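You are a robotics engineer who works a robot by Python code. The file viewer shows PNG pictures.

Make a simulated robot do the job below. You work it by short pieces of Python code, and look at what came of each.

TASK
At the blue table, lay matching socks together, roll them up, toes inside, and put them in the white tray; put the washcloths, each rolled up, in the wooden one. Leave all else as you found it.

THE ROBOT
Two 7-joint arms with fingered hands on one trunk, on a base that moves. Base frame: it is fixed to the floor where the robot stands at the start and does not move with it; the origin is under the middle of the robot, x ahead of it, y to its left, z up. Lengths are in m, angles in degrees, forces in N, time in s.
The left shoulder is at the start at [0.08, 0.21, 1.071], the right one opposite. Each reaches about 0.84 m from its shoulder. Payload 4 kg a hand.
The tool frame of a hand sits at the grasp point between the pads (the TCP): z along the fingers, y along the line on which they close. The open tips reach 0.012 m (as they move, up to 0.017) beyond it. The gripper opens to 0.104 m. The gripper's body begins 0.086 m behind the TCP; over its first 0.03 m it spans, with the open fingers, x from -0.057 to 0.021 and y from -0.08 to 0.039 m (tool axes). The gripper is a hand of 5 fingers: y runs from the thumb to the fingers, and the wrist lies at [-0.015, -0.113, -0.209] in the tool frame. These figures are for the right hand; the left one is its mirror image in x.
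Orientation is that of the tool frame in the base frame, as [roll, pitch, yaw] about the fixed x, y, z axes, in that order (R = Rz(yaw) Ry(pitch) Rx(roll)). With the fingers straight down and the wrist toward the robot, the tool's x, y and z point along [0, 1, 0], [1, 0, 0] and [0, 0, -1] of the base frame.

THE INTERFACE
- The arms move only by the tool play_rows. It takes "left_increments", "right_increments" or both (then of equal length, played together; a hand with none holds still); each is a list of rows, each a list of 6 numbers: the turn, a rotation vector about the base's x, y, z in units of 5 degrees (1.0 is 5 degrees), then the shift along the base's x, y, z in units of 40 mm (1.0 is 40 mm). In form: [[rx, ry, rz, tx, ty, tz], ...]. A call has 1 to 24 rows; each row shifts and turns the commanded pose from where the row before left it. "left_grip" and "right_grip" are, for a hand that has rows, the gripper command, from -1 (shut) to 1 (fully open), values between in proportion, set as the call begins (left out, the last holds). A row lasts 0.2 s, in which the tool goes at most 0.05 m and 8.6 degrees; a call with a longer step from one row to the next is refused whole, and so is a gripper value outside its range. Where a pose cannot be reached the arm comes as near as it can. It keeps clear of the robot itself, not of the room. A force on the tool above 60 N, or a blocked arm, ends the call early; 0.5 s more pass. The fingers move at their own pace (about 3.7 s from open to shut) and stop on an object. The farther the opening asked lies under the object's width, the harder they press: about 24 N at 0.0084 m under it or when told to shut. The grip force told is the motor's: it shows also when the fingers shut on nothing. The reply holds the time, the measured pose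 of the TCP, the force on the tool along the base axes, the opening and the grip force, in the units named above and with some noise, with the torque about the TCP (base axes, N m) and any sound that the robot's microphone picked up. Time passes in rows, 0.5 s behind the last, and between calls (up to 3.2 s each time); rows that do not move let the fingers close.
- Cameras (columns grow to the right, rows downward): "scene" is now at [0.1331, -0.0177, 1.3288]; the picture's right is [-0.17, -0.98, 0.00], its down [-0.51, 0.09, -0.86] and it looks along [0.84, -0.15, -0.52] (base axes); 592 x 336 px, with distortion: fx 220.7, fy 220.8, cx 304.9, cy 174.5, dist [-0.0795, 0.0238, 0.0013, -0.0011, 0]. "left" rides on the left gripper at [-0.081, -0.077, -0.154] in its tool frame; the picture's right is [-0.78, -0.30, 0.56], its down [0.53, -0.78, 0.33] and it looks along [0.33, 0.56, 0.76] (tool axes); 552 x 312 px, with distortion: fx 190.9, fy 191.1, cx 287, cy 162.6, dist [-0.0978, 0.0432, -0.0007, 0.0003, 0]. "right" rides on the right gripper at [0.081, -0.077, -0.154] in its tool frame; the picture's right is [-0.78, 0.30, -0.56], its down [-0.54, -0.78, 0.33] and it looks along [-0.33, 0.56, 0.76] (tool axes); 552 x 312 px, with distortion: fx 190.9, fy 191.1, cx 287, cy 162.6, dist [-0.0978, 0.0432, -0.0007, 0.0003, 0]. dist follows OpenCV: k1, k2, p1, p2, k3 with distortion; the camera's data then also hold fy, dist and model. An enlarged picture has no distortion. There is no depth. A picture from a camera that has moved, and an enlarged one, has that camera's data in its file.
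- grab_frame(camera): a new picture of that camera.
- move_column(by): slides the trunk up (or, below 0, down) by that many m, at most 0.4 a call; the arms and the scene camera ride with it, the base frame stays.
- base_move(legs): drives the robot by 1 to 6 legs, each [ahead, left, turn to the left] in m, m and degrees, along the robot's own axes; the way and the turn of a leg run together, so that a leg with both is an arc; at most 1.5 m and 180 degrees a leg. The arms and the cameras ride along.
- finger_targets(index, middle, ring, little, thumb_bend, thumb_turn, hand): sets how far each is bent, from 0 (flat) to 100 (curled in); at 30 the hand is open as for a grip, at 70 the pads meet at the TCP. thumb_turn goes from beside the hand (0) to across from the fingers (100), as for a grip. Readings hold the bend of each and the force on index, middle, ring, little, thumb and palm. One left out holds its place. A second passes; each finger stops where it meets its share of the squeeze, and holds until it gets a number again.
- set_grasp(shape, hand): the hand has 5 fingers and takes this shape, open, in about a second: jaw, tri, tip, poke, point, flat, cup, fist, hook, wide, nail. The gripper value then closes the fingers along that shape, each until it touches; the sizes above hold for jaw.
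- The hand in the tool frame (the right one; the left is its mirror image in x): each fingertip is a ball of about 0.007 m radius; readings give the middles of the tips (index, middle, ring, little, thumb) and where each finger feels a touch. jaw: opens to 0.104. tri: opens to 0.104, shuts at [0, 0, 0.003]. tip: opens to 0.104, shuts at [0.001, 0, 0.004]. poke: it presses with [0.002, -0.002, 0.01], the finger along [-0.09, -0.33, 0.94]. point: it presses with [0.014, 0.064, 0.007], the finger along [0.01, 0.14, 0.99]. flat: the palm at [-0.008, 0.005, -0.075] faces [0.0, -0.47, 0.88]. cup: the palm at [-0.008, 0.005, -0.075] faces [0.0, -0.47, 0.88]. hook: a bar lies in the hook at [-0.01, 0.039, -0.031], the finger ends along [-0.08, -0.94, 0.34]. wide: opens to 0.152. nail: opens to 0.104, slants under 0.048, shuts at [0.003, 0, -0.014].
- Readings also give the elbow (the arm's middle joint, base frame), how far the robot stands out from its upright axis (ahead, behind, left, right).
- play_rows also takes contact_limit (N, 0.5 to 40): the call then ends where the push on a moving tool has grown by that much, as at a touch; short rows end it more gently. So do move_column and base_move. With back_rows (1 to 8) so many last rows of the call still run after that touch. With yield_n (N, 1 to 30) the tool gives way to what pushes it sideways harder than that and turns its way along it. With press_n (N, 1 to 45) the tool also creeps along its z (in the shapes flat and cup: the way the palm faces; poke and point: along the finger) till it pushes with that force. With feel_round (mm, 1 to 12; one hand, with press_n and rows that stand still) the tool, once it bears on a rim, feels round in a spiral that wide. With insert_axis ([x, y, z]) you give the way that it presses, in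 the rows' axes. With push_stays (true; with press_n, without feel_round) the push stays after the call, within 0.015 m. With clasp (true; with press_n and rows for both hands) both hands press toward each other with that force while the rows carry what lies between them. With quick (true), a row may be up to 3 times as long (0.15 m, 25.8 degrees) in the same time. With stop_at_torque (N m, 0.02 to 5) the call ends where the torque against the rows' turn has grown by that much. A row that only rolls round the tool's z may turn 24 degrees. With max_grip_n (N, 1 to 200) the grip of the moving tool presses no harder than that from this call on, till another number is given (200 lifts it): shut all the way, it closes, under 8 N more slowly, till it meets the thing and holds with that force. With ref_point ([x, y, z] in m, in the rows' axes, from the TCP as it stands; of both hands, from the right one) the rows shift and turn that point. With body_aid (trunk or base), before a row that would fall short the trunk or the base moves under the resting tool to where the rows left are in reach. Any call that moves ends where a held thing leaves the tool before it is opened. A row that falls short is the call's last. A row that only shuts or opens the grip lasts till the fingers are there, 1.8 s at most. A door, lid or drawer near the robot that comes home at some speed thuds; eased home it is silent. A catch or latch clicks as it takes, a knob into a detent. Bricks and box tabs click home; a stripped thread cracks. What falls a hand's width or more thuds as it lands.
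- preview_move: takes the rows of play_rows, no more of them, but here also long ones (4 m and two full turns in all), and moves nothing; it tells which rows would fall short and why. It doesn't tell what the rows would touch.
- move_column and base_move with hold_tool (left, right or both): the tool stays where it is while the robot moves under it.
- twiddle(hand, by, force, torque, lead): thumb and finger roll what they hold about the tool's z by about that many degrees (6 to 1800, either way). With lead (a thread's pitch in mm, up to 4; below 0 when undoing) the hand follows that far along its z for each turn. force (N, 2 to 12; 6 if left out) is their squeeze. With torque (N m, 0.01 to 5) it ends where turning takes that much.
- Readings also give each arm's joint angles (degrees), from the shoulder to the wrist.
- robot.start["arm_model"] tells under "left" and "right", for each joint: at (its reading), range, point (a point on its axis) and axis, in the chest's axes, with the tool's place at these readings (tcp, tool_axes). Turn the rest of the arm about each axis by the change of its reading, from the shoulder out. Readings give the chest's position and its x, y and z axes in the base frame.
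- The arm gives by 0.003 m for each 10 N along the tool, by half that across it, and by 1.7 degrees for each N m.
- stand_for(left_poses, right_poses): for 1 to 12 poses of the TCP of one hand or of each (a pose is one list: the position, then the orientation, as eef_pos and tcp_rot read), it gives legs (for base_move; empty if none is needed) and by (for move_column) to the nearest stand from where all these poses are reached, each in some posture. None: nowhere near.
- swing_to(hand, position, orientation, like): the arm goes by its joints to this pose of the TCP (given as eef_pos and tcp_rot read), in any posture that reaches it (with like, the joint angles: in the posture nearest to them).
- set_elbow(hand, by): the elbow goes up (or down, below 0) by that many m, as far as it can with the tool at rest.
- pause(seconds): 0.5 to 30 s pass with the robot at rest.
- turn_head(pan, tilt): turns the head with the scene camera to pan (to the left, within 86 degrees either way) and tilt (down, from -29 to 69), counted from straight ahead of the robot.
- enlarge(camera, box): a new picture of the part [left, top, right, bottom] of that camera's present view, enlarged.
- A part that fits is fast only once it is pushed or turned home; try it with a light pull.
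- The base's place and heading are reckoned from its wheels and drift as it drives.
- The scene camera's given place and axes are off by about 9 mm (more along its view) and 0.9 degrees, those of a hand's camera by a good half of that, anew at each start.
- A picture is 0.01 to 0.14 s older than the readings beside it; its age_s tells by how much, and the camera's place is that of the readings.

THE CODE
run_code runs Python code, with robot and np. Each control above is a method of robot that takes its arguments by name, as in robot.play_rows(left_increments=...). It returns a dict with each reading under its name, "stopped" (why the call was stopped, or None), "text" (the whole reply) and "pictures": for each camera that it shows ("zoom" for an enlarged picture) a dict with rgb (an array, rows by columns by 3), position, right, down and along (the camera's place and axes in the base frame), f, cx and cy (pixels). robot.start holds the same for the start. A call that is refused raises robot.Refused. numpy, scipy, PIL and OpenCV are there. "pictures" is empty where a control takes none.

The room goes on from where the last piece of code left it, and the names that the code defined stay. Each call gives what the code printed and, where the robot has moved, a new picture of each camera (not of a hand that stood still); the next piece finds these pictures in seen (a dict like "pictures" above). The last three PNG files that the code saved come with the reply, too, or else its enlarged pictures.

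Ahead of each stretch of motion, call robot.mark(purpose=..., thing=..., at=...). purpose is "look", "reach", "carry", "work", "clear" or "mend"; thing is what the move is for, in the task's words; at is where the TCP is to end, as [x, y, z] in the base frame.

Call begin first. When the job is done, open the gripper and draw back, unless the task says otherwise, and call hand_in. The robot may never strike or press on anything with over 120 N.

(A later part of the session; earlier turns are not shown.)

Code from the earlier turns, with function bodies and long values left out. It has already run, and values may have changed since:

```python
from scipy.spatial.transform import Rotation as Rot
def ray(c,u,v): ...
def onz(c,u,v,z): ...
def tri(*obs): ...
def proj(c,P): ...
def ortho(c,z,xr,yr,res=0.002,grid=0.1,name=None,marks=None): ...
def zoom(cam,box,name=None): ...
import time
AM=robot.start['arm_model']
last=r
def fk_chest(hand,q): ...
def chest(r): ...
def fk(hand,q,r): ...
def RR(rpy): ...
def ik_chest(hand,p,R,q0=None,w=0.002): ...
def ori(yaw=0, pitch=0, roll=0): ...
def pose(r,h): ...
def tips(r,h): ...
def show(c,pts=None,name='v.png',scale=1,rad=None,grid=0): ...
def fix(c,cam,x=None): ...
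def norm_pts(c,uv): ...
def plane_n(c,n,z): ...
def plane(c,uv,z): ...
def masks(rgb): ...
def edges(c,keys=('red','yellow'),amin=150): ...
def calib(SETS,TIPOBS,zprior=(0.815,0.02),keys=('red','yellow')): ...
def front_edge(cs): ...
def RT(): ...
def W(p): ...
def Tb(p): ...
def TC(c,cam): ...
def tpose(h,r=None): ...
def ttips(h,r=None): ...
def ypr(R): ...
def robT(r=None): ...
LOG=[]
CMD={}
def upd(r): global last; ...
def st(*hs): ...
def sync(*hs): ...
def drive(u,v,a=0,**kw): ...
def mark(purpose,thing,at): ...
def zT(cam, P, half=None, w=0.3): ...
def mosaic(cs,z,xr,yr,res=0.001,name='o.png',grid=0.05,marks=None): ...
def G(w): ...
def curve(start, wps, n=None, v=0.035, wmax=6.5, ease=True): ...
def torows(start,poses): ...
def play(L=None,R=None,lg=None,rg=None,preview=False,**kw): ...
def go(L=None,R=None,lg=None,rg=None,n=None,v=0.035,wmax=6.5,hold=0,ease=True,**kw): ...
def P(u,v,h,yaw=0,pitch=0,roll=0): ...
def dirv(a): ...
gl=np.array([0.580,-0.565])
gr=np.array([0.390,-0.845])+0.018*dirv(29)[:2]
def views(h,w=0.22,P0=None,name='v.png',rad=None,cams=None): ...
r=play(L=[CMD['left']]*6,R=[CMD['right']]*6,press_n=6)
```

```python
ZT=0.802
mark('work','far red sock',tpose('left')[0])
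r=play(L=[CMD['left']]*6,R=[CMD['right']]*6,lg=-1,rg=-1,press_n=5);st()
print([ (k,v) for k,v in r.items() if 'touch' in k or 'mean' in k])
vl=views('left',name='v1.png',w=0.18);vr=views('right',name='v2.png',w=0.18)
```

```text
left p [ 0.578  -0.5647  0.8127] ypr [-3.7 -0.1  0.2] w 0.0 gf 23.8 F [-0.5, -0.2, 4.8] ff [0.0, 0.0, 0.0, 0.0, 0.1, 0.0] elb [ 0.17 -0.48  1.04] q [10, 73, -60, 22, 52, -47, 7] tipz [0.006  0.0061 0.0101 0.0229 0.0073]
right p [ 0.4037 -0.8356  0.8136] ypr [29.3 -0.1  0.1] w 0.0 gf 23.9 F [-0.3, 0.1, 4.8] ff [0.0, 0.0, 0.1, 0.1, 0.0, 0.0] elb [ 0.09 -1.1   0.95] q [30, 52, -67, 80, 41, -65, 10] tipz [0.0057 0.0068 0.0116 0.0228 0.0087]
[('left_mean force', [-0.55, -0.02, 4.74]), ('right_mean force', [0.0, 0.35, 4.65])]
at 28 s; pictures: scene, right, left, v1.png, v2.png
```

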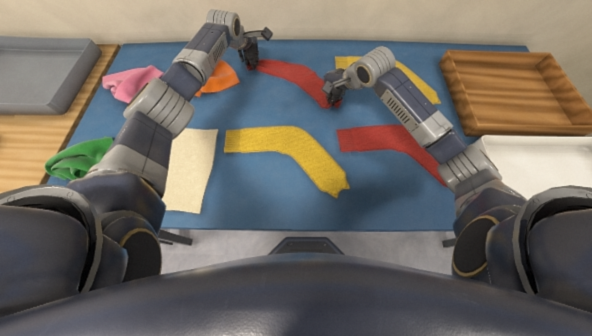

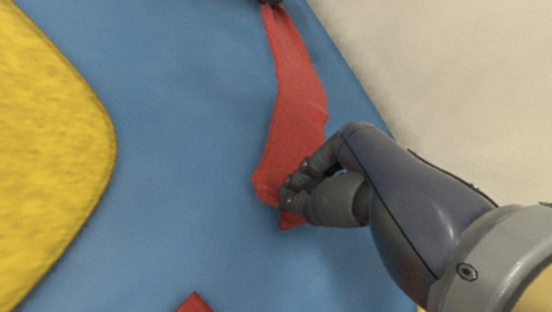

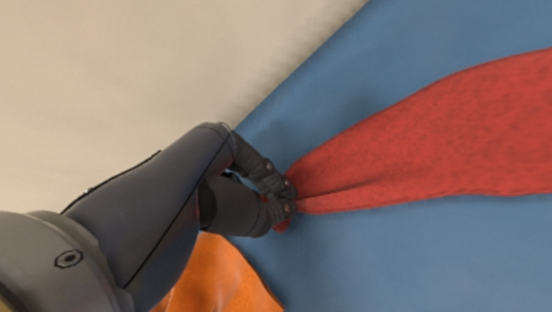

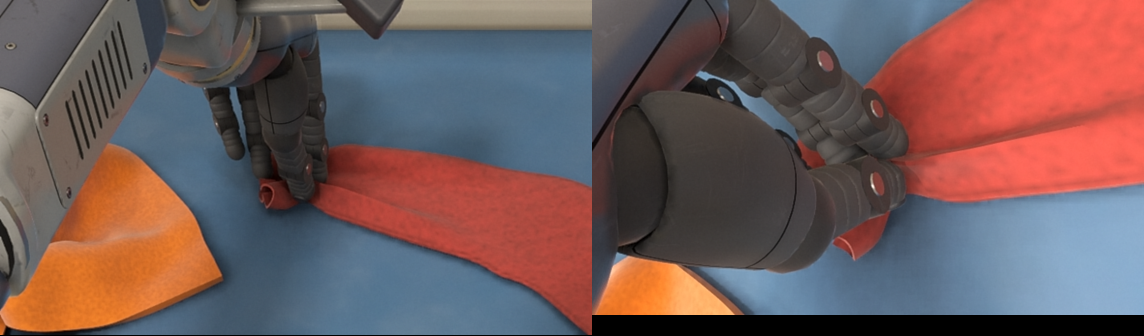

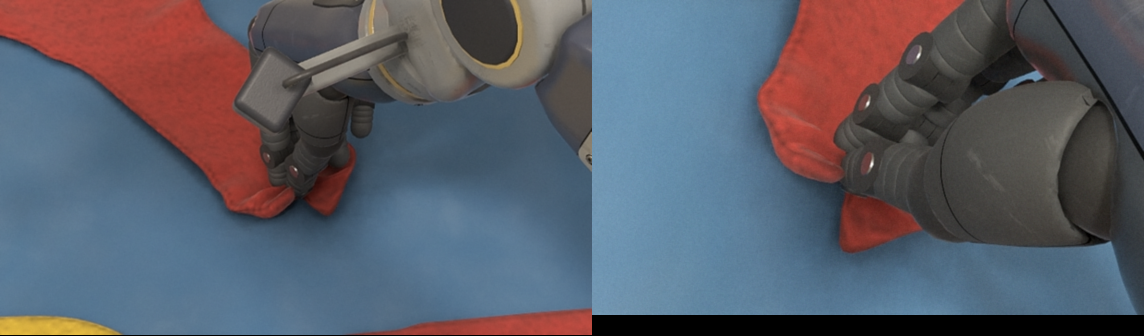

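```python
mark('carry','red sock',P(0.40,-0.60,0.14)[0])
go(L=[P(0.57,-0.567,0.08,-4),P(0.40,-0.58,0.14,2)],R=[P(0.40,-0.836,0.08,29),P(0.255,-0.865,0.14,35)],v=0.03);st()
z=zT('scene',[0.33,-0.72,0.9],w=0.5)
```

```text
left p [ 0.3994 -0.5795  0.9398] ypr [ 1.7  0.1 -0.3] w 0.0 gf 24.1 F [1.8, -1.3, -2.0] ff [0.0, 0.1, 0.1, 0.0, 0.0, 0.1] elb [ 0.1  -0.36  1.02] q [38, 69, -66, 92, 42, -86, 41] tipz [0.1331 0.1331 0.137  0.1496 0.135 ]
right p [ 0.2553 -0.8654  0.9392] ypr [34.8  0.2 -0.1] w 0.0 gf 23.5 F [0.4, 1.5, 1.6] ff [0.0, 0.0, 0.1, 0.1, 0.1, 0.0] elb [ 0.06 -1.15  0.96] q [45, 55, -63, 119, 52, -92, 18] tipz [0.1313 0.1324 0.1374 0.1486 0.1351]
at 32 s; pictures: scene, right, left, 096_zoom.png
```

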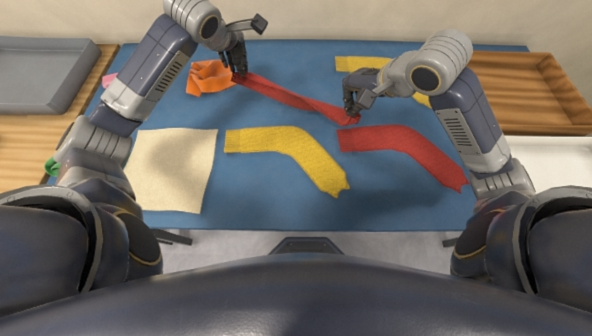

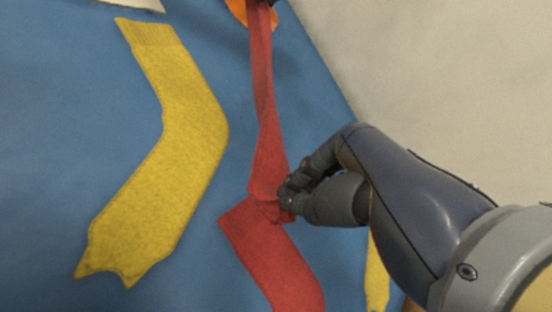

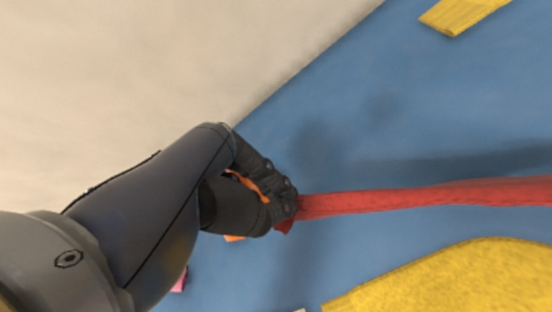

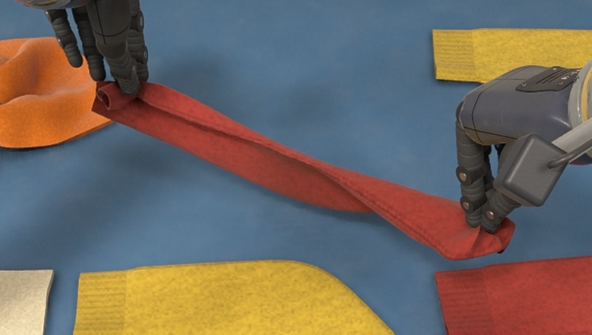

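```python
mark('carry','red sock',P(0.40,-0.89,0.14)[0])
drive(-0.182,-1.065,0.7);st()
def smap(xr,yr,z=None,res=0.001,name='o.png',marks=None,cam='scene',tile=0.3,grid=0.05):
    z=ZT+0.004 if z is None else z
    cs=[TC(robot.grab_frame(camera=cam)['pictures'][cam],cam)]
    nx=int(np.ceil((xr[1]-xr[0])/(tile*0.55)));ny=int(np.ceil((yr[1]-yr[0])/(tile*0.85)))
    for x in np.linspace(xr[0],xr[1],2*nx+1)[1::2]:
        for y in np.linspace(yr[0],yr[1],2*ny+1)[1::2]: cs.append(zT(cam,[x,y,z],w=tile*1.15))
    mosaic(cs,z,xr,yr,res,name,grid,marks);return cs
cs=smap((-0.03,0.75),(-1.45,-0.75),tile=0.45)
```

```text
robot in T [-0.1864 -1.0602  0.8   ] took 2.9
left p [ 0.3978 -0.8757  0.9396] ypr [ 2.   0.1 -0.4] w 0.0 gf 24.0 F [0.5, -3.1, -0.6] ff [0.1, 0.0, 0.0, 0.1, 0.1, 0.0] elb [ 0.1  -0.66  1.02] q [38, 69, -66, 92, 42, -86, 41] tipz [0.1329 0.1329 0.1367 0.1493 0.1348]
right p [ 0.2553 -1.1623  0.9393] ypr [35.   0.2 -0.2] w 0.0 gf 24.0 F [-0.2, 1.5, 1.6] ff [0.0, 0.0, 0.0, 0.0, 0.1, 0.0] elb [ 0.06 -1.45  0.96] q [45, 55, -63, 119, 52, -92, 18] tipz [0.1314 0.1325 0.1375 0.1487 0.1352]
at 34 s; pictures: scene, right, left, o.png
```

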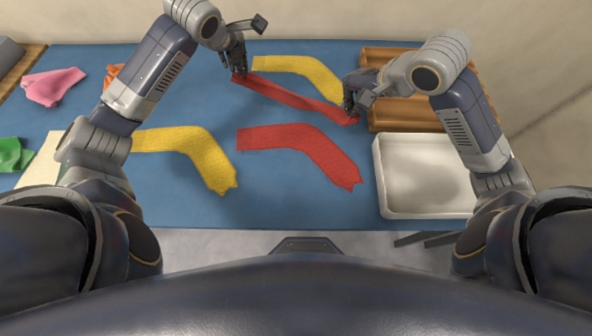

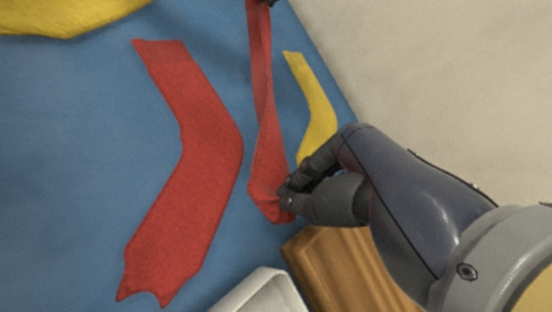

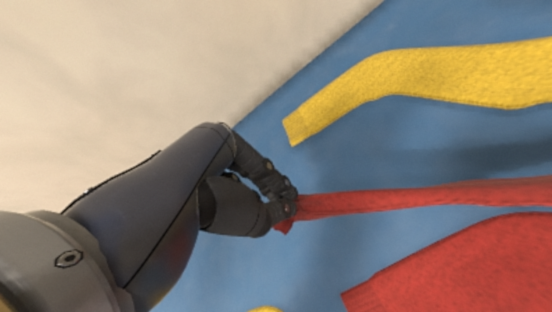

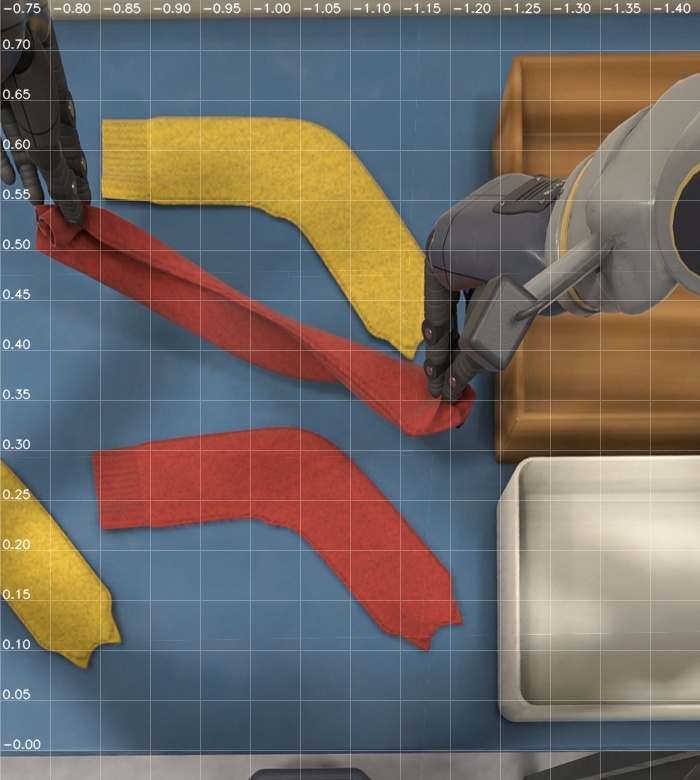

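```python
def sim(h,poses,r=None,q0=None,verbose=True):
    r=last if r is None else r;c,A_=chest(r);q=np.array(r[h+'_joint angles'] if q0 is None else q0,float);out=[]
    for p,R in poses:
        q,e,a,pts=ik_chest(h,A_.T@(W(p)-c),A_.T@RT()@R,q,w=0.01);pts=Tb((A_@pts.T).T+c);out.append((q,e,a,pts))
        if verbose: print(h,np.round(p,3),ypr(R).round(0),'err',round(e,4),round(a,1),'elb',pts[3].round(2),'wr',pts[5].round(2),q.round().astype(int))
    return out
nrm=np.array([0.94,-0.34]);tl=np.array([0.253,-0.880]);tr=np.array([0.146,-1.169])
wl=[P(*(tl+0.11*nrm),0.115,6),P(*(tl+0.075*nrm),0.08,6),P(*(tl+0.025*nrm),0.04,6)]
wr=[P(*(tr+0.11*nrm),0.115,39),P(*(tr+0.075*nrm),0.08,39),P(*(tr+0.025*nrm),0.04,39)]
sim('left',wl+[P(*tl,0.018,6)]);sim('right',wr+[P(*tr,0.018,39)])
go(L=wl+[P(*tl,0.018,6)],R=wr+[P(*tr,0.018,39)],preview=True);
# heel height now
zh=zT('scene',[0.33,-1.03,0.87],w=0.4);zr_=zT('right',[0.33,-1.03,0.87],w=0.35);zl_=zT('left',[0.33,-1.03,0.87],w=0.35)
```

```text
left [ 0.356 -0.917  0.917] [6. 0. 0.] err 0.0 0.0 elb [ 0.1  -0.68  1.01] wr [ 0.24 -0.91  1.13] [ 34  65 -70 100  34 -92  54]
left [ 0.324 -0.906  0.882] [6. 0. 0.] err 0.0 0.0 elb [ 0.07 -0.66  0.98] wr [ 0.21 -0.9   1.09] [ 42  58 -76 107  30 -90  56]
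left [ 0.276 -0.888  0.842] [6. 0. 0.] err 0.0001 0.0 elb [ 0.01 -0.64  0.95] wr [ 0.16 -0.89  1.05] [ 54  52 -88 115  23 -87  57]
left [ 0.253 -0.88   0.82 ] [6. 0. 0.] err 0.0001 0.0 elb [-0.02 -0.64  0.95] wr [ 0.14 -0.88  1.03] [ 62  49 -97 119  19 -84  57]
right [ 0.249 -1.206  0.917] [39.  0.  0.] err 0.0001 0.0 elb [ 0.01 -1.46  0.94] wr [ 0.17 -1.29  1.13] [ 56  49 -65 118  56 -89   3]
right [ 0.216 -1.195  0.882] [39.  0.  0.] err 0.0001 0.0 elb [-0.03 -1.45  0.91] wr [ 0.14 -1.28  1.09] [ 64  41 -75 124  49 -87   2]
right [ 0.169 -1.178  0.842] [39.  0.  0.] err 0.0002 0.0 elb [-0.09 -1.45  0.9 ] wr [ 0.09 -1.26  1.05] [  81   37 -100  131   38  -80    4]
right [ 0.146 -1.169  0.82 ] [39.  0.  0.] err 0.0001 0.0 elb [-0.11 -1.46  0.91] wr [ 0.07 -1.25  1.03] [  89   38 -115  133   32  -73    8]
every row is in reach
left fingertips at the last pose, as now bent (base frame): [[0.991, -0.895, 0.816], [0.987, -0.879, 0.816], [0.981, -0.862, 0.819], [0.979, -0.847, 0.832], [0.979, -0.89, 0.817]]
right fingertips at the last pose, as now bent (base frame): [[0.923, -1.184, 0.815], [0.935, -1.195, 0.816], [0.945, -1.21, 0.819], [0.958, -1.218, 0.831], [0.923, -1.194, 0.817]]
at 34 s; pictures: scene, 119_zoom.png, 121_zoom.png, 123_zoom.png
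```

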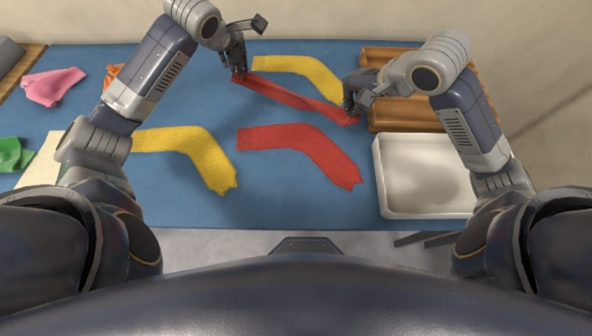

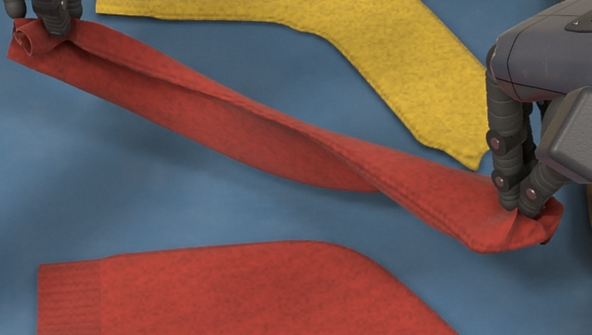

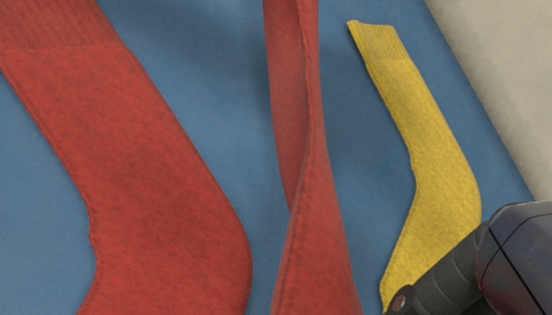

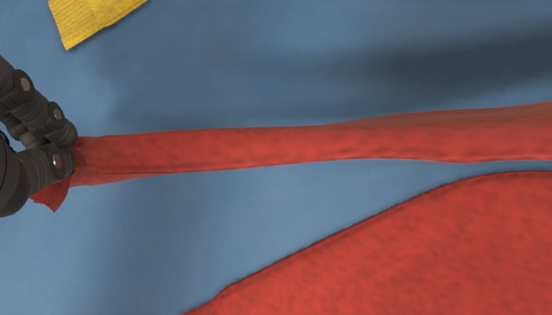

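```python
mark('carry','red sock',P(*tl,0.018)[0])
upd(robot.set_elbow(hand='right',by=0.07))
go(L=wl,R=wr,v=0.022);st()
cs=smap((0.0,0.45),(-1.3,-0.78),tile=0.55)
```

```text
left p [ 0.2774 -0.8895  0.842 ] ypr [5.8 0.2 0.2] w 0.0 gf 23.9 F [-1.2, -1.8, 2.2] ff [0.1, 0.1, 0.0, 0.1, 0.0, 0.0] elb [ 0.01 -0.65  0.95] q [54, 51, -88, 116, 23, -87, 55] tipz [0.0353 0.0354 0.0394 0.0521 0.0372]
right p [ 0.1697 -1.1797  0.8414] ypr [39.1  0.1  0.1] w 0.0 gf 24.6 F [0.0, -0.5, -0.3] ff [0.0, 0.0, 0.0, 0.1, 0.1, 0.0] elb [-0.06 -1.5   0.96] q [76, 51, -103, 131, 42, -70, 16] tipz [0.0335 0.0346 0.0395 0.0506 0.0373]
at 39 s; pictures: scene, right, left, o.png
```

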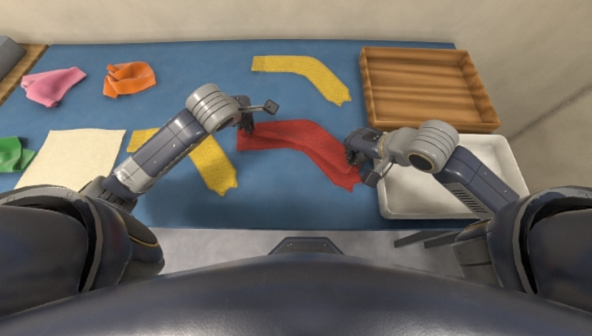

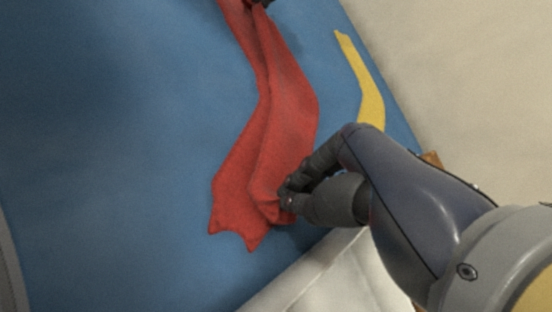

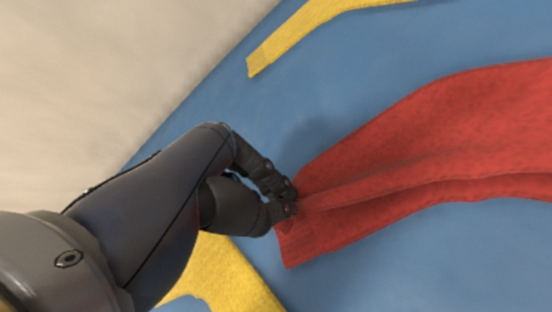

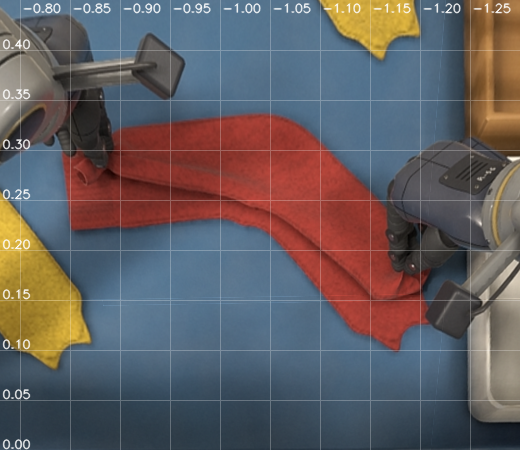

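```python
go(L=[P(*tl,0.021,6)],R=[P(*tr,0.021,39)],n=3)
mark('clear','red socks',P(0.27,-0.86,0.12)[0])
play(L=[CMD['left']]*4,R=[CMD['right']]*4,lg=G(0.036),rg=G(0.036));st()
vl=views('left',name='v1.png',w=0.18);vr=views('right',name='v2.png',w=0.18)
```

```text
left p [ 0.2536 -0.8819  0.8228] ypr [5.8 0.2 0.2] w 0.036 gf 0.0 F [-0.7, -1.3, -0.8] ff [0.0, 0.0, 0.0, 0.1, 0.0, 0.0] elb [-0.02 -0.64  0.94] q [62, 47, -95, 119, 19, -85, 55] tipz [0.0173 0.0165 0.0213 0.033  0.0178]
right p [ 0.1463 -1.171   0.823 ] ypr [39.1  0.1  0.1] w 0.0354 gf 0.1 F [0.7, 0.0, 0.6] ff [0.0, 0.1, 0.1, 0.1, 0.0, 0.0] elb [-0.08 -1.5   0.95] q [82, 49, -114, 133, 34, -68, 18] tipz [0.0169 0.0171 0.021  0.034  0.0179]
at 42 s; pictures: scene, right, left, v1.png, v2.png
```

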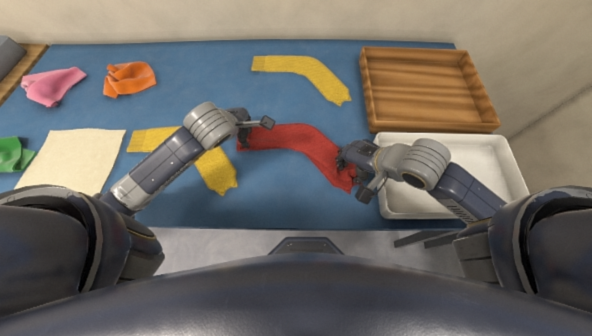

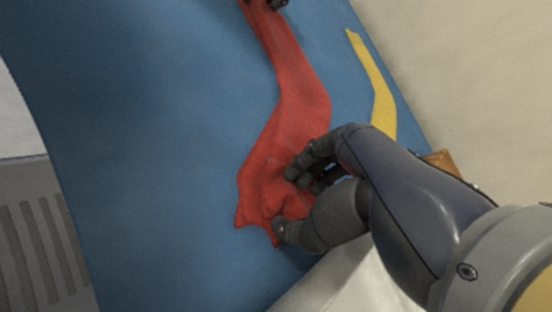

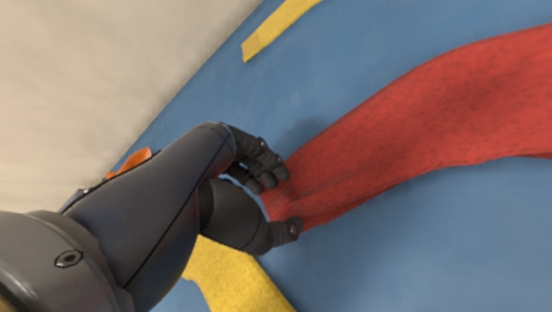

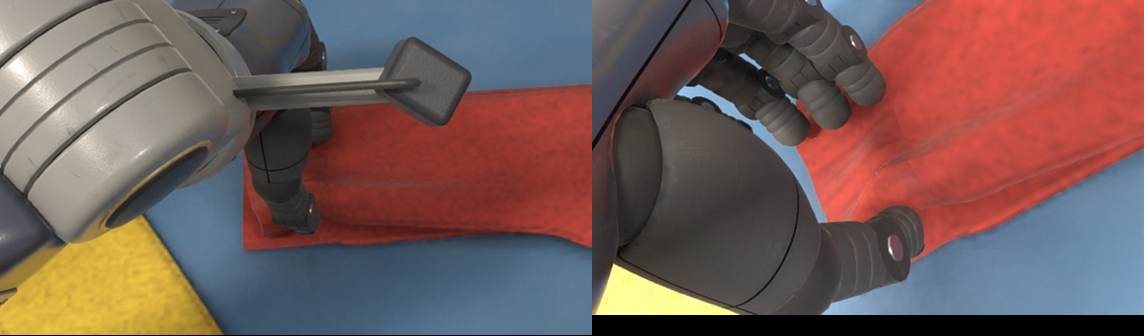

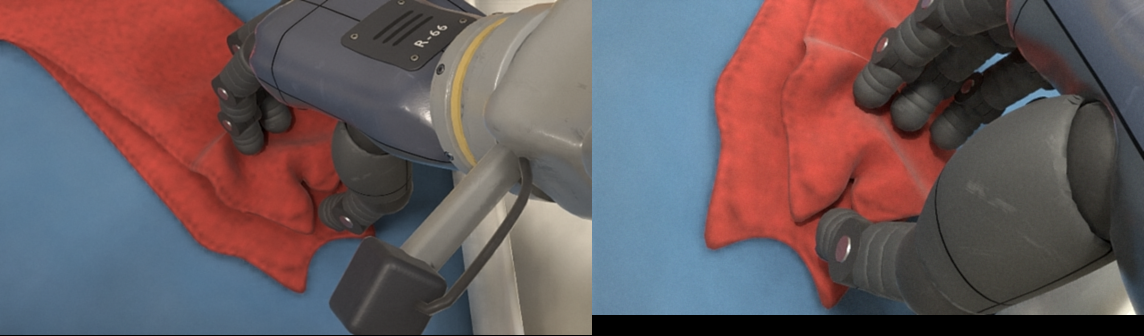

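```python
gl=np.array([0.581,-0.883]);gr=np.array([0.411,-1.177])+0.028*dirv(34)[:2]
mark('reach','far yellow sock',P(*gl,0.012)[0])
go(L=[P(tl[0]+0.01,tl[1],0.06,6),P(gl[0]-0.05,gl[1],0.07,0),P(*gl,0.03,0)],R=[P(tr[0]+0.01,tr[1],0.06,39),P(gr[0]-0.04,gr[1],0.07,34),P(*gr,0.03,34)],lg=G(0.032),rg=G(0.028));st()
vl=views('left',name='v1.png',w=0.2,rad=0.007);vr=views('right',name='v2.png',w=0.2,rad=0.007)
cs=smap((0.05,0.40),(-1.28,-0.80),tile=0.3,res=0.0006)
```

```text
left p [ 0.5825 -0.8846  0.8311] ypr [0.1 0.  0.2] w 0.0335 gf 0.1 F [-0.6, -0.5, 1.1] ff [0.1, 0.1, 0.0, 0.0, 0.1, 0.0] elb [ 0.17 -0.79  1.05] q [7, 75, -62, 22, 49, -50, 15] tipz [0.0251 0.0248 0.0297 0.042  0.0264]
right p [ 0.434 -1.164  0.831] ypr [34.2 -0.1 -0.1] w 0.0293 gf 0.1 F [-2.8, 0.4, 1.3] ff [0.0, 0.1, 0.0, 0.1, 0.0, 0.0] elb [ 0.11 -1.42  0.99] q [32, 62, -72, 73, 57, -60, 1] tipz [0.0252 0.025  0.0285 0.0405 0.0259]
at 46 s; pictures: scene, right, left, v1.png, v2.png, o.png
```

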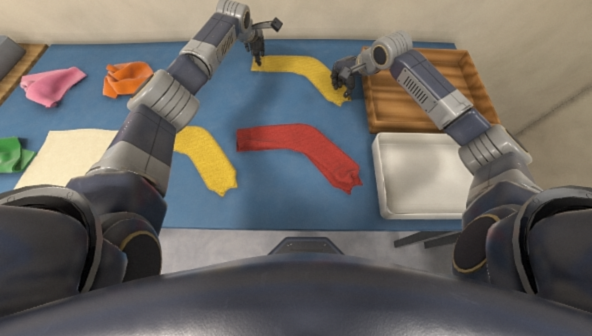

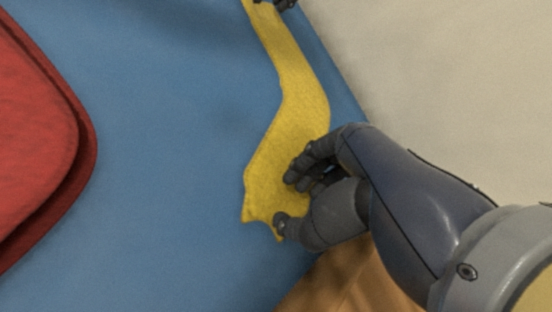

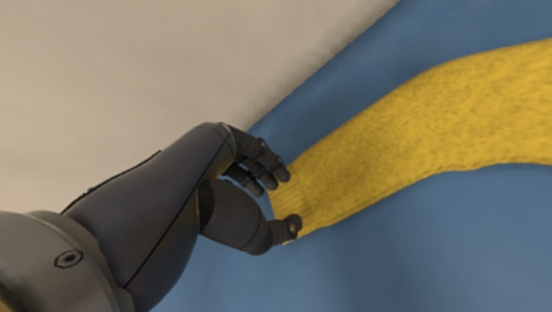

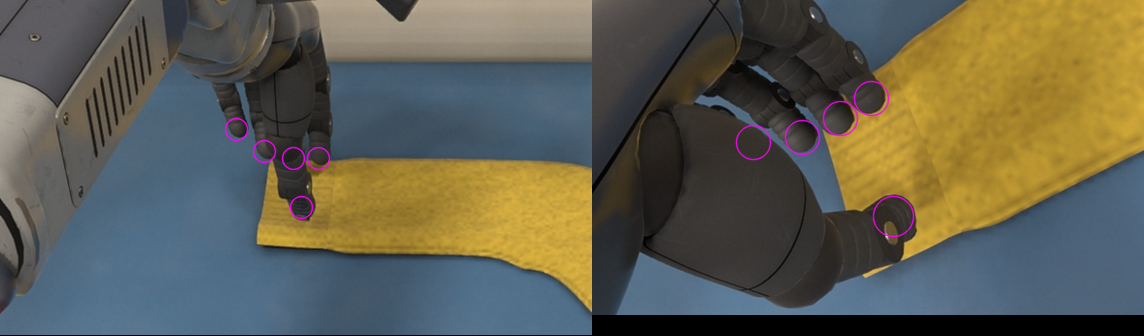

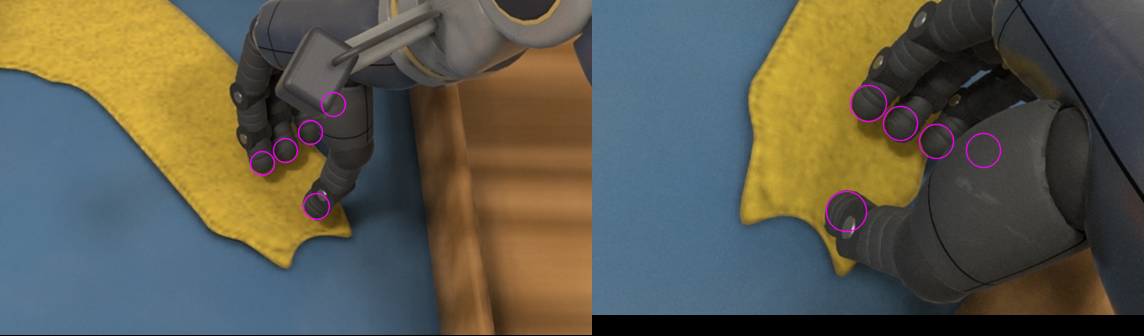

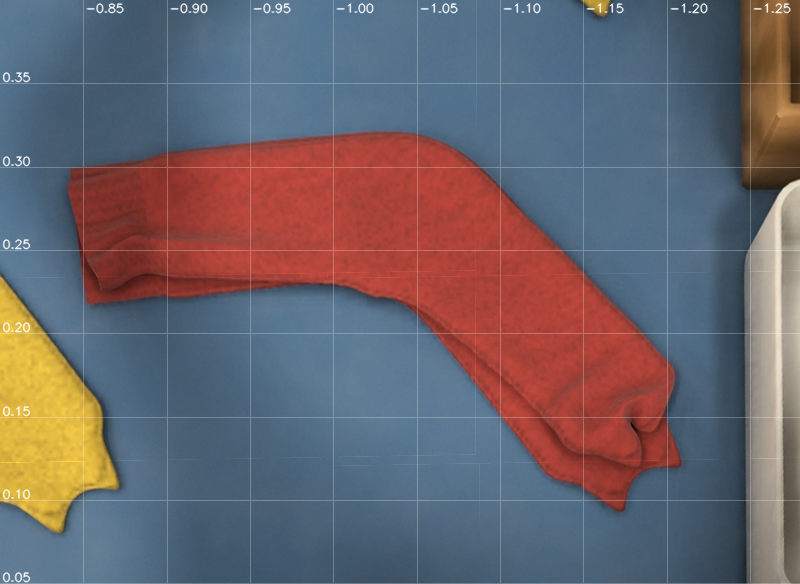

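```python
go(L=[P(*(gl-[0.001,-0.001]),0.0105,0)],R=[P(*(gr-[0,-0.002]),0.0105,34)],n=3,hold=1);st()
mark('work','yellow sock',tpose('left')[0])
r=play(L=[CMD['left']]*5,R=[CMD['right']]*5,lg=-1,rg=-1,press_n=5);st()
mark('carry','yellow sock',P(0.40,-0.86,0.14)[0])
go(L=[P(0.572,-0.884,0.08,0),P(0.40,-0.865,0.14,2)],R=[P(0.43,-1.16,0.08,34),P(0.27,-1.145,0.14,36)],v=0.03);st()
z=zT('scene',[0.33,-1.0,0.9],w=0.5)
```

```text
left p [ 0.5805 -0.884   0.8128] ypr [-0.  -0.1  0.2] w 0.0322 gf 0.0 F [0.6, -2.2, 4.7] ff [0.0, 0.1, 0.1, 0.1, 0.0, 0.0] elb [ 0.17 -0.8   1.05] q [6, 74, -61, 20, 49, -47, 14] tipz [0.0068 0.0066 0.0114 0.0237 0.0081]
right p [ 0.4347 -1.1618  0.8135] ypr [34.1 -0.4 -0.2] w 0.0286 gf 0.1 F [-0.7, -0.5, 5.7] ff [0.0, 0.1, 0.0, 0.1, 0.0, 0.0] elb [ 0.11 -1.42  0.99] q [32, 61, -74, 72, 56, -57, 1] tipz [0.0078 0.0076 0.0111 0.0232 0.0082]
left p [ 0.5804 -0.884   0.8125] ypr [0.1 0.  0.2] w 0.0 gf 24.3 F [0.3, -1.7, 3.2] ff [0.0, 0.0, 0.1, 0.1, 0.0, 0.0] elb [ 0.17 -0.8   1.05] q [6, 74, -61, 20, 49, -48, 14] tipz [0.0074 0.0062 0.0104 0.0227 0.0104]
right p [ 0.4343 -1.1612  0.8138] ypr [34.2 -0.2 -0.1] w 0.0 gf 24.4 F [-1.1, 0.9, 4.7] ff [0.1, 0.0, 0.0, 0.0, 0.0, 0.0] elb [ 0.11 -1.42  0.99] q [32, 61, -74, 72, 57, -57, 1] tipz [0.0078 0.0081 0.0117 0.024  0.0088]
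left p [ 0.4005 -0.8654  0.9409] ypr [ 1.7 -0.1 -0.3] w 0.0 gf 3.3 F [-0.3, -1.3, 0.6] ff [0.0, 0.0, 0.0, 0.1, 0.1, 0.0] elb [ 0.09 -0.66  1.02] q [39, 68, -65, 91, 43, -85, 39] tipz [0.1352 0.1348 0.1392 0.1508 0.1397]
right p [ 0.2696 -1.1452  0.9408] ypr [35.6  0.3  0.2] w 0.0 gf 23.9 F [0.1, 1.1, -0.4] ff [0.0, 0.1, 0.0, 0.0, 0.0, 0.0] elb [ 0.08 -1.47  1.02] q [44, 67, -71, 115, 59, -82, 26] tipz [0.1348 0.135  0.1386 0.1507 0.1358]
at 54 s; pictures: scene, right, left, 175_zoom.png
```

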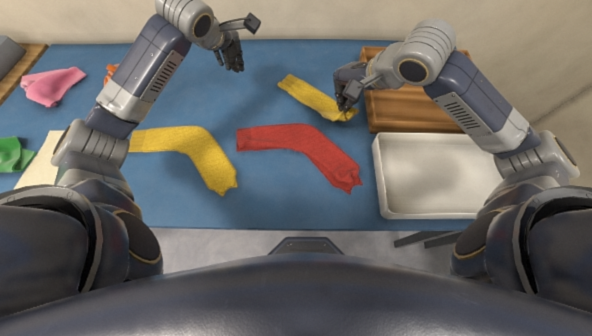

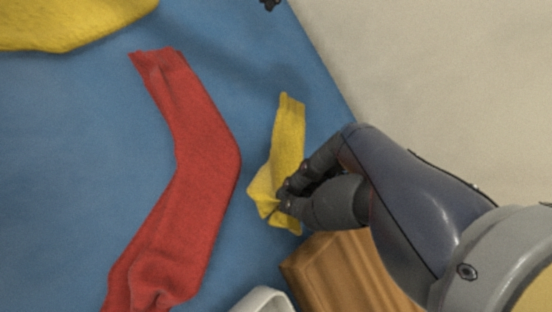

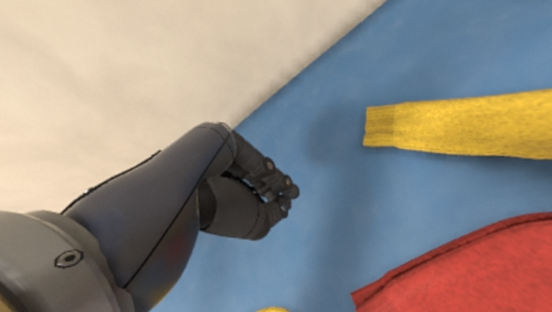

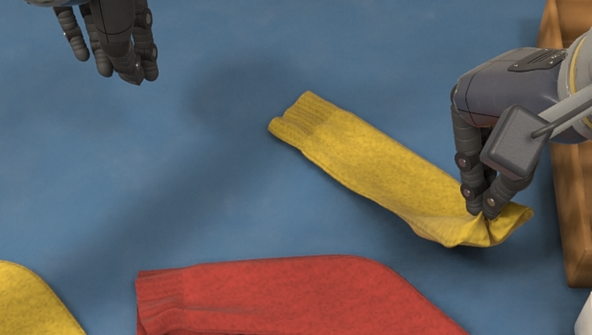

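```python
for r_ in LOG[-3:]+[LOG[8]]:
    print(r_['clock'],r_['left_fingertips'],r_['left_bend'],r_['left_grip_force'],'|',r_['right_fingertips'][:2],r_['right_fingertips'][4],r_['right_bend'])
print(last['text'])
cs=smap((0.28,0.62),(-1.28,-0.85),tile=0.3,res=0.0006)
views('left',name='v1.png',w=0.15,rad=0.007);
```

```text
47.4 [[-0.0061, 0.0229, 0.004], [0.0105, 0.0231, 0.0043], [0.0279, 0.023, -0.0005], [0.0433, 0.0263, -0.0127], [0.0003, -0.0239, 0.0027]] [58.0, 58.0, 58.0, 58.0, 57.0, 100.0] 0.0 | [[0.006, 0.0207, 0.0038], [-0.0109, 0.0211, 0.0041]] [0.0, -0.0222, 0.0031] [59.0, 60.0, 59.0, 59.0, 58.0, 100.0]
50.2 [[-0.0064, -0.001, 0.0031], [0.0119, 0.0032, 0.0043], [0.028, 0.0002, 0.0002], [0.0432, 0.0024, -0.012], [0.0025, 0.0009, 0.0001]] [71.0, 71.0, 72.0, 72.0, 73.0, 100.0] 24.3 | [[0.0063, 0.0005, 0.004], [-0.0123, 0.0027, 0.0037]] [-0.0008, -0.0055, 0.003] [71.0, 71.0, 72.0, 72.0, 70.0, 100.0]
53.5 [[-0.0078, 0.0029, 0.0037], [0.0119, 0.0044, 0.004], [0.0289, 0.0031, -0.0004], [0.0427, 0.0058, -0.0121], [0.0022, -0.004, -0.0008]] [69.0, 71.0, 71.0, 71.0, 68.0, 100.0] 3.3 | [[0.0063, 0.0005, 0.004], [-0.0123, 0.0027, 0.0037]] [-0.0008, -0.0055, 0.003] [71.0, 71.0, 72.0, 72.0, 70.0, 100.0]
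31.1 [[-0.007, 0.0017, 0.0047], [0.0092, 0.0021, 0.0046], [0.0261, -0.0003, 0.0007], [0.0424, 0.0022, -0.012], [0.0006, -0.0092, 0.0028]] [70.0, 71.0, 72.0, 72.0, 70.0, 100.0] 24.1 | [[0.006, 0.004, 0.0059], [-0.0109, 0.0041, 0.0048]] [-0.0012, -0.0028, 0.0021] [69.0, 71.0, 72.0, 72.0, 70.0, 100.0]
clock: 53.5
left_eef_pos: [1.1304, -0.8508, 0.9409]
left_tcp_rot: [179.9, 0.3, 100.3]
left_wrist_force: [-0.3, -1.3, 0.6]
left_moment: [0.06, -0.05, 0.11]
left_gripper_width: 0.0
left_grip_force: 3.3
left_shape: jaw
left_bend: [69.0, 71.0, 71.0, 71.0, 68.0, 100.0]
left_finger forces: [0.0, 0.0, 0.0, 0.1, 0.1, 0.0]
left_fingertips: [[-0.0078, 0.0029, 0.0037], [0.0119, 0.0044, 0.004], [0.0289, 0.0031, -0.0004], [0.0427, 0.0058, -0.0121], [0.0022, -0.004, -0.0008]]
left_joint angles: [39.1, 68.5, -64.8, 91.2, 42.6, -85.2, 39.1]
left_elbow: [0.795, -0.693, 1.023]
right_eef_pos: [1.0428, -1.147, 0.9408]
right_tcp_rot: [-179.7, -0.2, 134.2]
right_wrist_force: [0.1, 1.1, -0.4]
right_moment: [-0.13, 0.2, 0.23]
right_gripper_width: 0.0
right_grip_force: 23.9
right_shape: jaw
right_bend: [71.0, 71.0, 72.0, 72.0, 70.0, 100.0]
right_finger forces: [0.0, 0.1, 0.0, 0.0, 0.0, 0.0]
right_fingertips: [[0.0063, 0.0005, 0.004], [-0.0123, 0.0027, 0.0037], [-0.0271, 0.0, 0.0001], [-0.043, 0.0006, -0.0121], [-0.0008, -0.0055, 0.003]]
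right_joint angles: [44.5, 67.0, -71.4, 114.7, 58.6, -82.3, 25.5]
right_elbow: [0.907, -1.499, 1.018]
left joints allow a turn about the tool's z of: [130.0, -130.0]
right joints allow a turn about the tool's z of: [140.0, -190.0]
trunk travel left (down, up): [-0.516, 0.324]
robot x, y, heading: [0.5792, -1.1317, 9.4]
stands out: [0.63, 0.27, 0.48, 0.49]
chest position: [0.5842, -1.1318, 1.1409]
chest axes: [[0.9865, 0.1638, -0.0028], [-0.1638, 0.9865, -0.0001], [0.0028, 0.0005, 1.0]]
head pan, tilt: [0.0, 65.9]
at 54 s; pictures: o.png, v1.png
```

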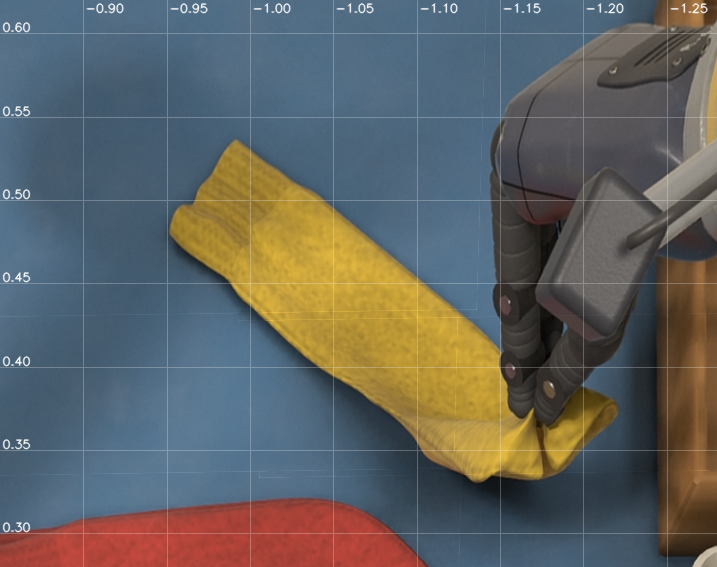

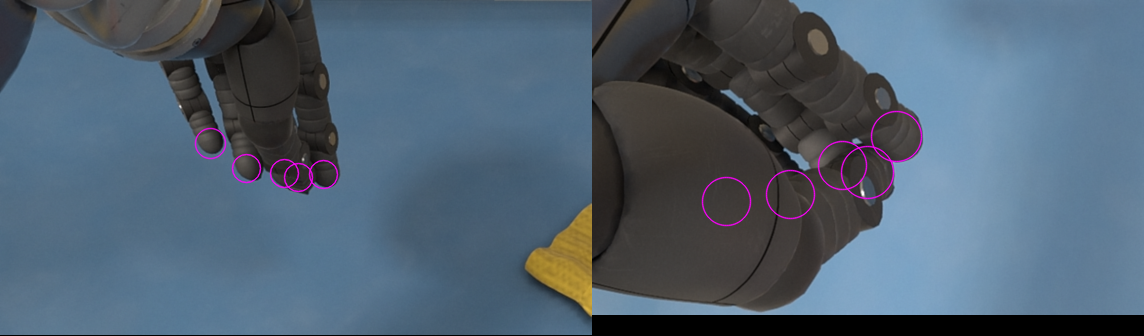

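```python
g2=np.array([0.486,-0.992])
mark('mend','yellow sock',P(*g2,0.011)[0])
go(L=[P(0.475,-0.975,0.06,-32),P(*g2,0.025,-37),P(*g2,0.0105,-37)],lg=G(0.038),n=10,hold=1);st('left')
r=play(L=[CMD['left']]*6,lg=-1,press_n=5,max_grip_n=10);st('left');print(last['left_fingertips'],last['left_bend'])
views('left',name='v1.png',w=0.18);
```

```text
left p [ 0.4866 -0.9922  0.8129] ypr [-37.3   0.   -0.1] w 0.0377 gf 0.1 F [-0.5, -3.0, 4.1] ff [0.0, 0.1, 0.0, 0.0, 0.1, 0.1] elb [ 0.15 -0.76  1.01] q [15, 65, -65, 50, 63, -55, -12] tipz [0.0068 0.0073 0.0106 0.023  0.008 ]
left p [ 0.4874 -0.9922  0.8131] ypr [-37.3   0.   -0.1] w 0.0 gf 10.1 F [0.0, -1.8, 5.0] ff [0.0, 0.0, 0.0, 0.0, 0.0, 0.1] elb [ 0.15 -0.76  1.01] q [15, 65, -65, 50, 63, -54, -12] tipz [0.0062 0.0071 0.0117 0.0229 0.0069]
[[-0.0061, 0.0027, 0.0049], [0.0103, 0.0028, 0.004], [0.0274, 0.0001, -0.0006], [0.043, 0.003, -0.0119], [0.0002, -0.0129, 0.0042]] [70.0, 71.0, 72.0, 72.0, 70.0, 100.0]
at 59 s; pictures: scene, left, v1.png
```

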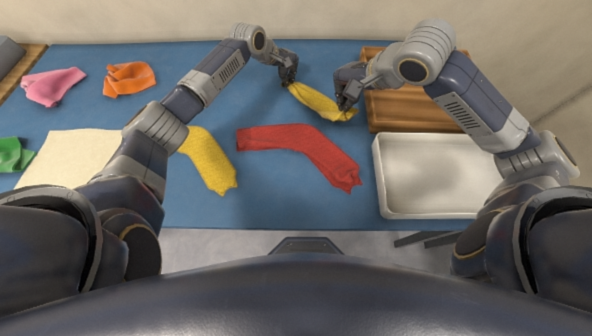

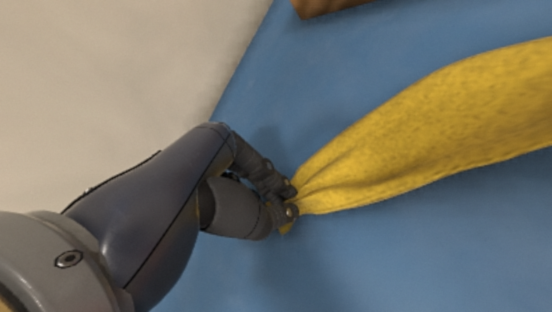

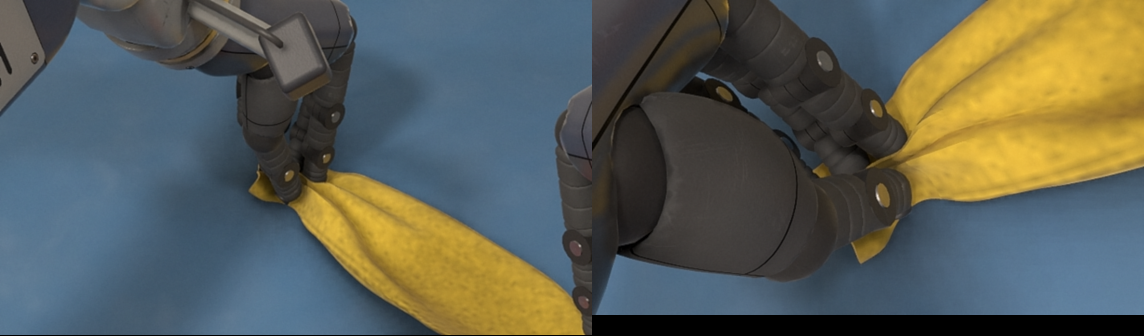

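```python
mark('carry','yellow sock',P(0.40,-0.865,0.14)[0])
go(L=[P(0.475,-0.975,0.07,-28),P(0.40,-0.868,0.14,0)],v=0.03);st()
z=zT('scene',[0.33,-1.0,0.9],w=0.5)
```

```text
left p [ 0.3994 -0.8667  0.9393] ypr [0.2 0.2 0.1] w 0.0 gf 10.1 F [-0.2, -1.5, 0.0] ff [0.0, 0.1, 0.0, 0.0, 0.1, 0.0] elb [ 0.09 -0.66  1.02] q [40, 69, -66, 91, 44, -84, 38] tipz [0.1324 0.1322 0.1379 0.1493 0.134 ]
right p [ 0.2699 -1.1453  0.941 ] ypr [35.6  0.3  0.3] w 0.0 gf 24.1 F [0.3, 1.7, -0.1] ff [0.0, 0.0, 0.1, 0.0, 0.0, 0.0] elb [ 0.08 -1.47  1.02] q [44, 67, -71, 115, 59, -82, 26] tipz [0.135  0.1352 0.1388 0.1509 0.136 ]
at 62 s; pictures: scene, left, 203_zoom.png
```

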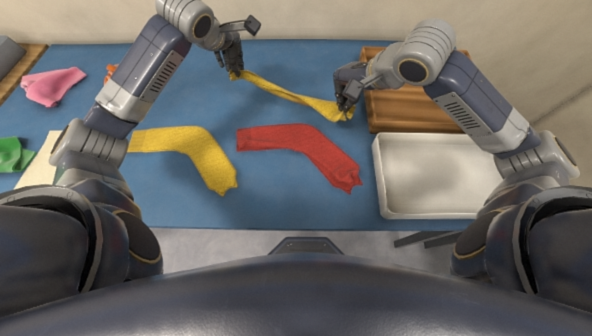

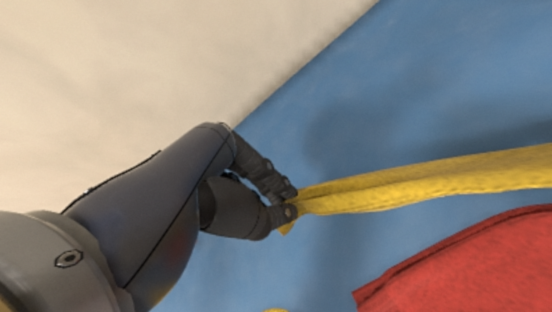

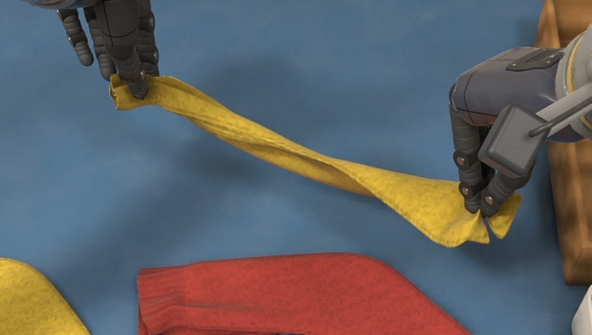

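```python
def feas(h,stand,zc,poses,q0=None):
    A_=Rot.from_euler('z',stand[2],degrees=True).as_matrix();c=np.array([stand[0],stand[1],zc]);q=np.array(last[h+'_joint angles'] if q0 is None else q0,float);out=[]
    lo,hi=np.array(AM[h]['range']).T
    for p,R in poses:
        q,e,a,pts=ik_chest(h,A_.T@(p-c),A_.T@R,q,w=0.01);pts=(A_@pts.T).T+c
        out.append((e,a,np.minimum(q-lo,hi-q).min(),pts[3][2],pts[5][2]))
    o=np.array(out);return 'err %.3f %.0f  margin %.0f  elbz %.2f wrz %.2f'%(o[:,0].max(),o[:,1].max(),o[:,2].min(),o[:,3].min(),o[:,4].min())
seq=[]
for (u,v,y) in [(0.11,-0.845,39),(0.21,-0.76,42),(0.26,-0.68,80),(0.255,-0.53,93)]:
    seq+=[P(u,v,0.02,y,p) for p in (0,-35,0,25,50,25)]
t=time.time()
for zc in (1.14,1.24):
  for u in (-0.27,-0.37):
    for v in (-0.5,-0.62,-0.75):
        print(zc,u,v,feas('right',(u,v,0),zc,seq))
print(time.time()-t)
```

```text
1.14 -0.27 -0.5 err 0.000 0  margin 1  elbz 0.85 wrz 0.93
1.14 -0.27 -0.62 err 0.006 1  margin 1  elbz 0.91 wrz 0.93
1.14 -0.27 -0.75 err 0.061 9  margin 1  elbz 0.90 wrz 0.93
1.14 -0.37 -0.5 err 0.017 3  margin 1  elbz 0.88 wrz 0.93
1.14 -0.37 -0.62 err 0.054 8  margin 1  elbz 0.87 wrz 0.93
1.14 -0.37 -0.75 err 0.104 16  margin 1  elbz 0.84 wrz 0.93
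1.24 -0.27 -0.5 err 0.004 1  margin 1  elbz 1.02 wrz 0.93
1.24 -0.27 -0.62 err 0.020 3  margin 1  elbz 0.94 wrz 0.93
1.24 -0.27 -0.75 err 0.074 11  margin 1  elbz 0.99 wrz 0.93
1.24 -0.37 -0.5 err 0.034 5  margin 1  elbz 0.97 wrz 0.93
1.24 -0.37 -0.62 err 0.068 10  margin 1  elbz 0.96 wrz 0.93
1.24 -0.37 -0.75 err 0.117 17  margin 1  elbz 0.96 wrz 0.93
6.235435485839844
at 62 s; pictures: none, as the robot has not moved
```

```python
mark('carry','yellow sock',P(0.32,-0.38,0.2)[0])
upd(robot.move_column(by=0.06))
drive(-0.255,-0.575,0.5);st()
cs=smap((-0.03,0.45),(-0.95,-0.4),tile=0.4,res=0.0007)
```

```text
robot in T [-0.2554 -0.5739  1.1   ] took 3.6
left p [ 0.3263 -0.3768  0.9991] ypr [0.4 0.2 0.1] w 0.0 gf 10.0 F [0.0, -0.7, 1.1] ff [0.0, 0.0, 0.1, 0.0, 0.1, 0.1] elb [ 0.02 -0.17  1.08] q [40, 69, -65, 91, 44, -85, 38] tipz [0.1922 0.192  0.1977 0.2091 0.1938]
right p [ 0.1981 -0.656   1.0012] ypr [35.9  0.3  0.2] w 0.0 gf 23.7 F [-1.2, 0.2, -0.2] ff [0.0, 0.1, 0.0, 0.1, 0.1, 0.0] elb [ 0.01 -0.99  1.08] q [44, 67, -71, 115, 59, -82, 26] tipz [0.1952 0.1954 0.199  0.2111 0.1962]
at 67 s; pictures: scene, right, left, o.png
```

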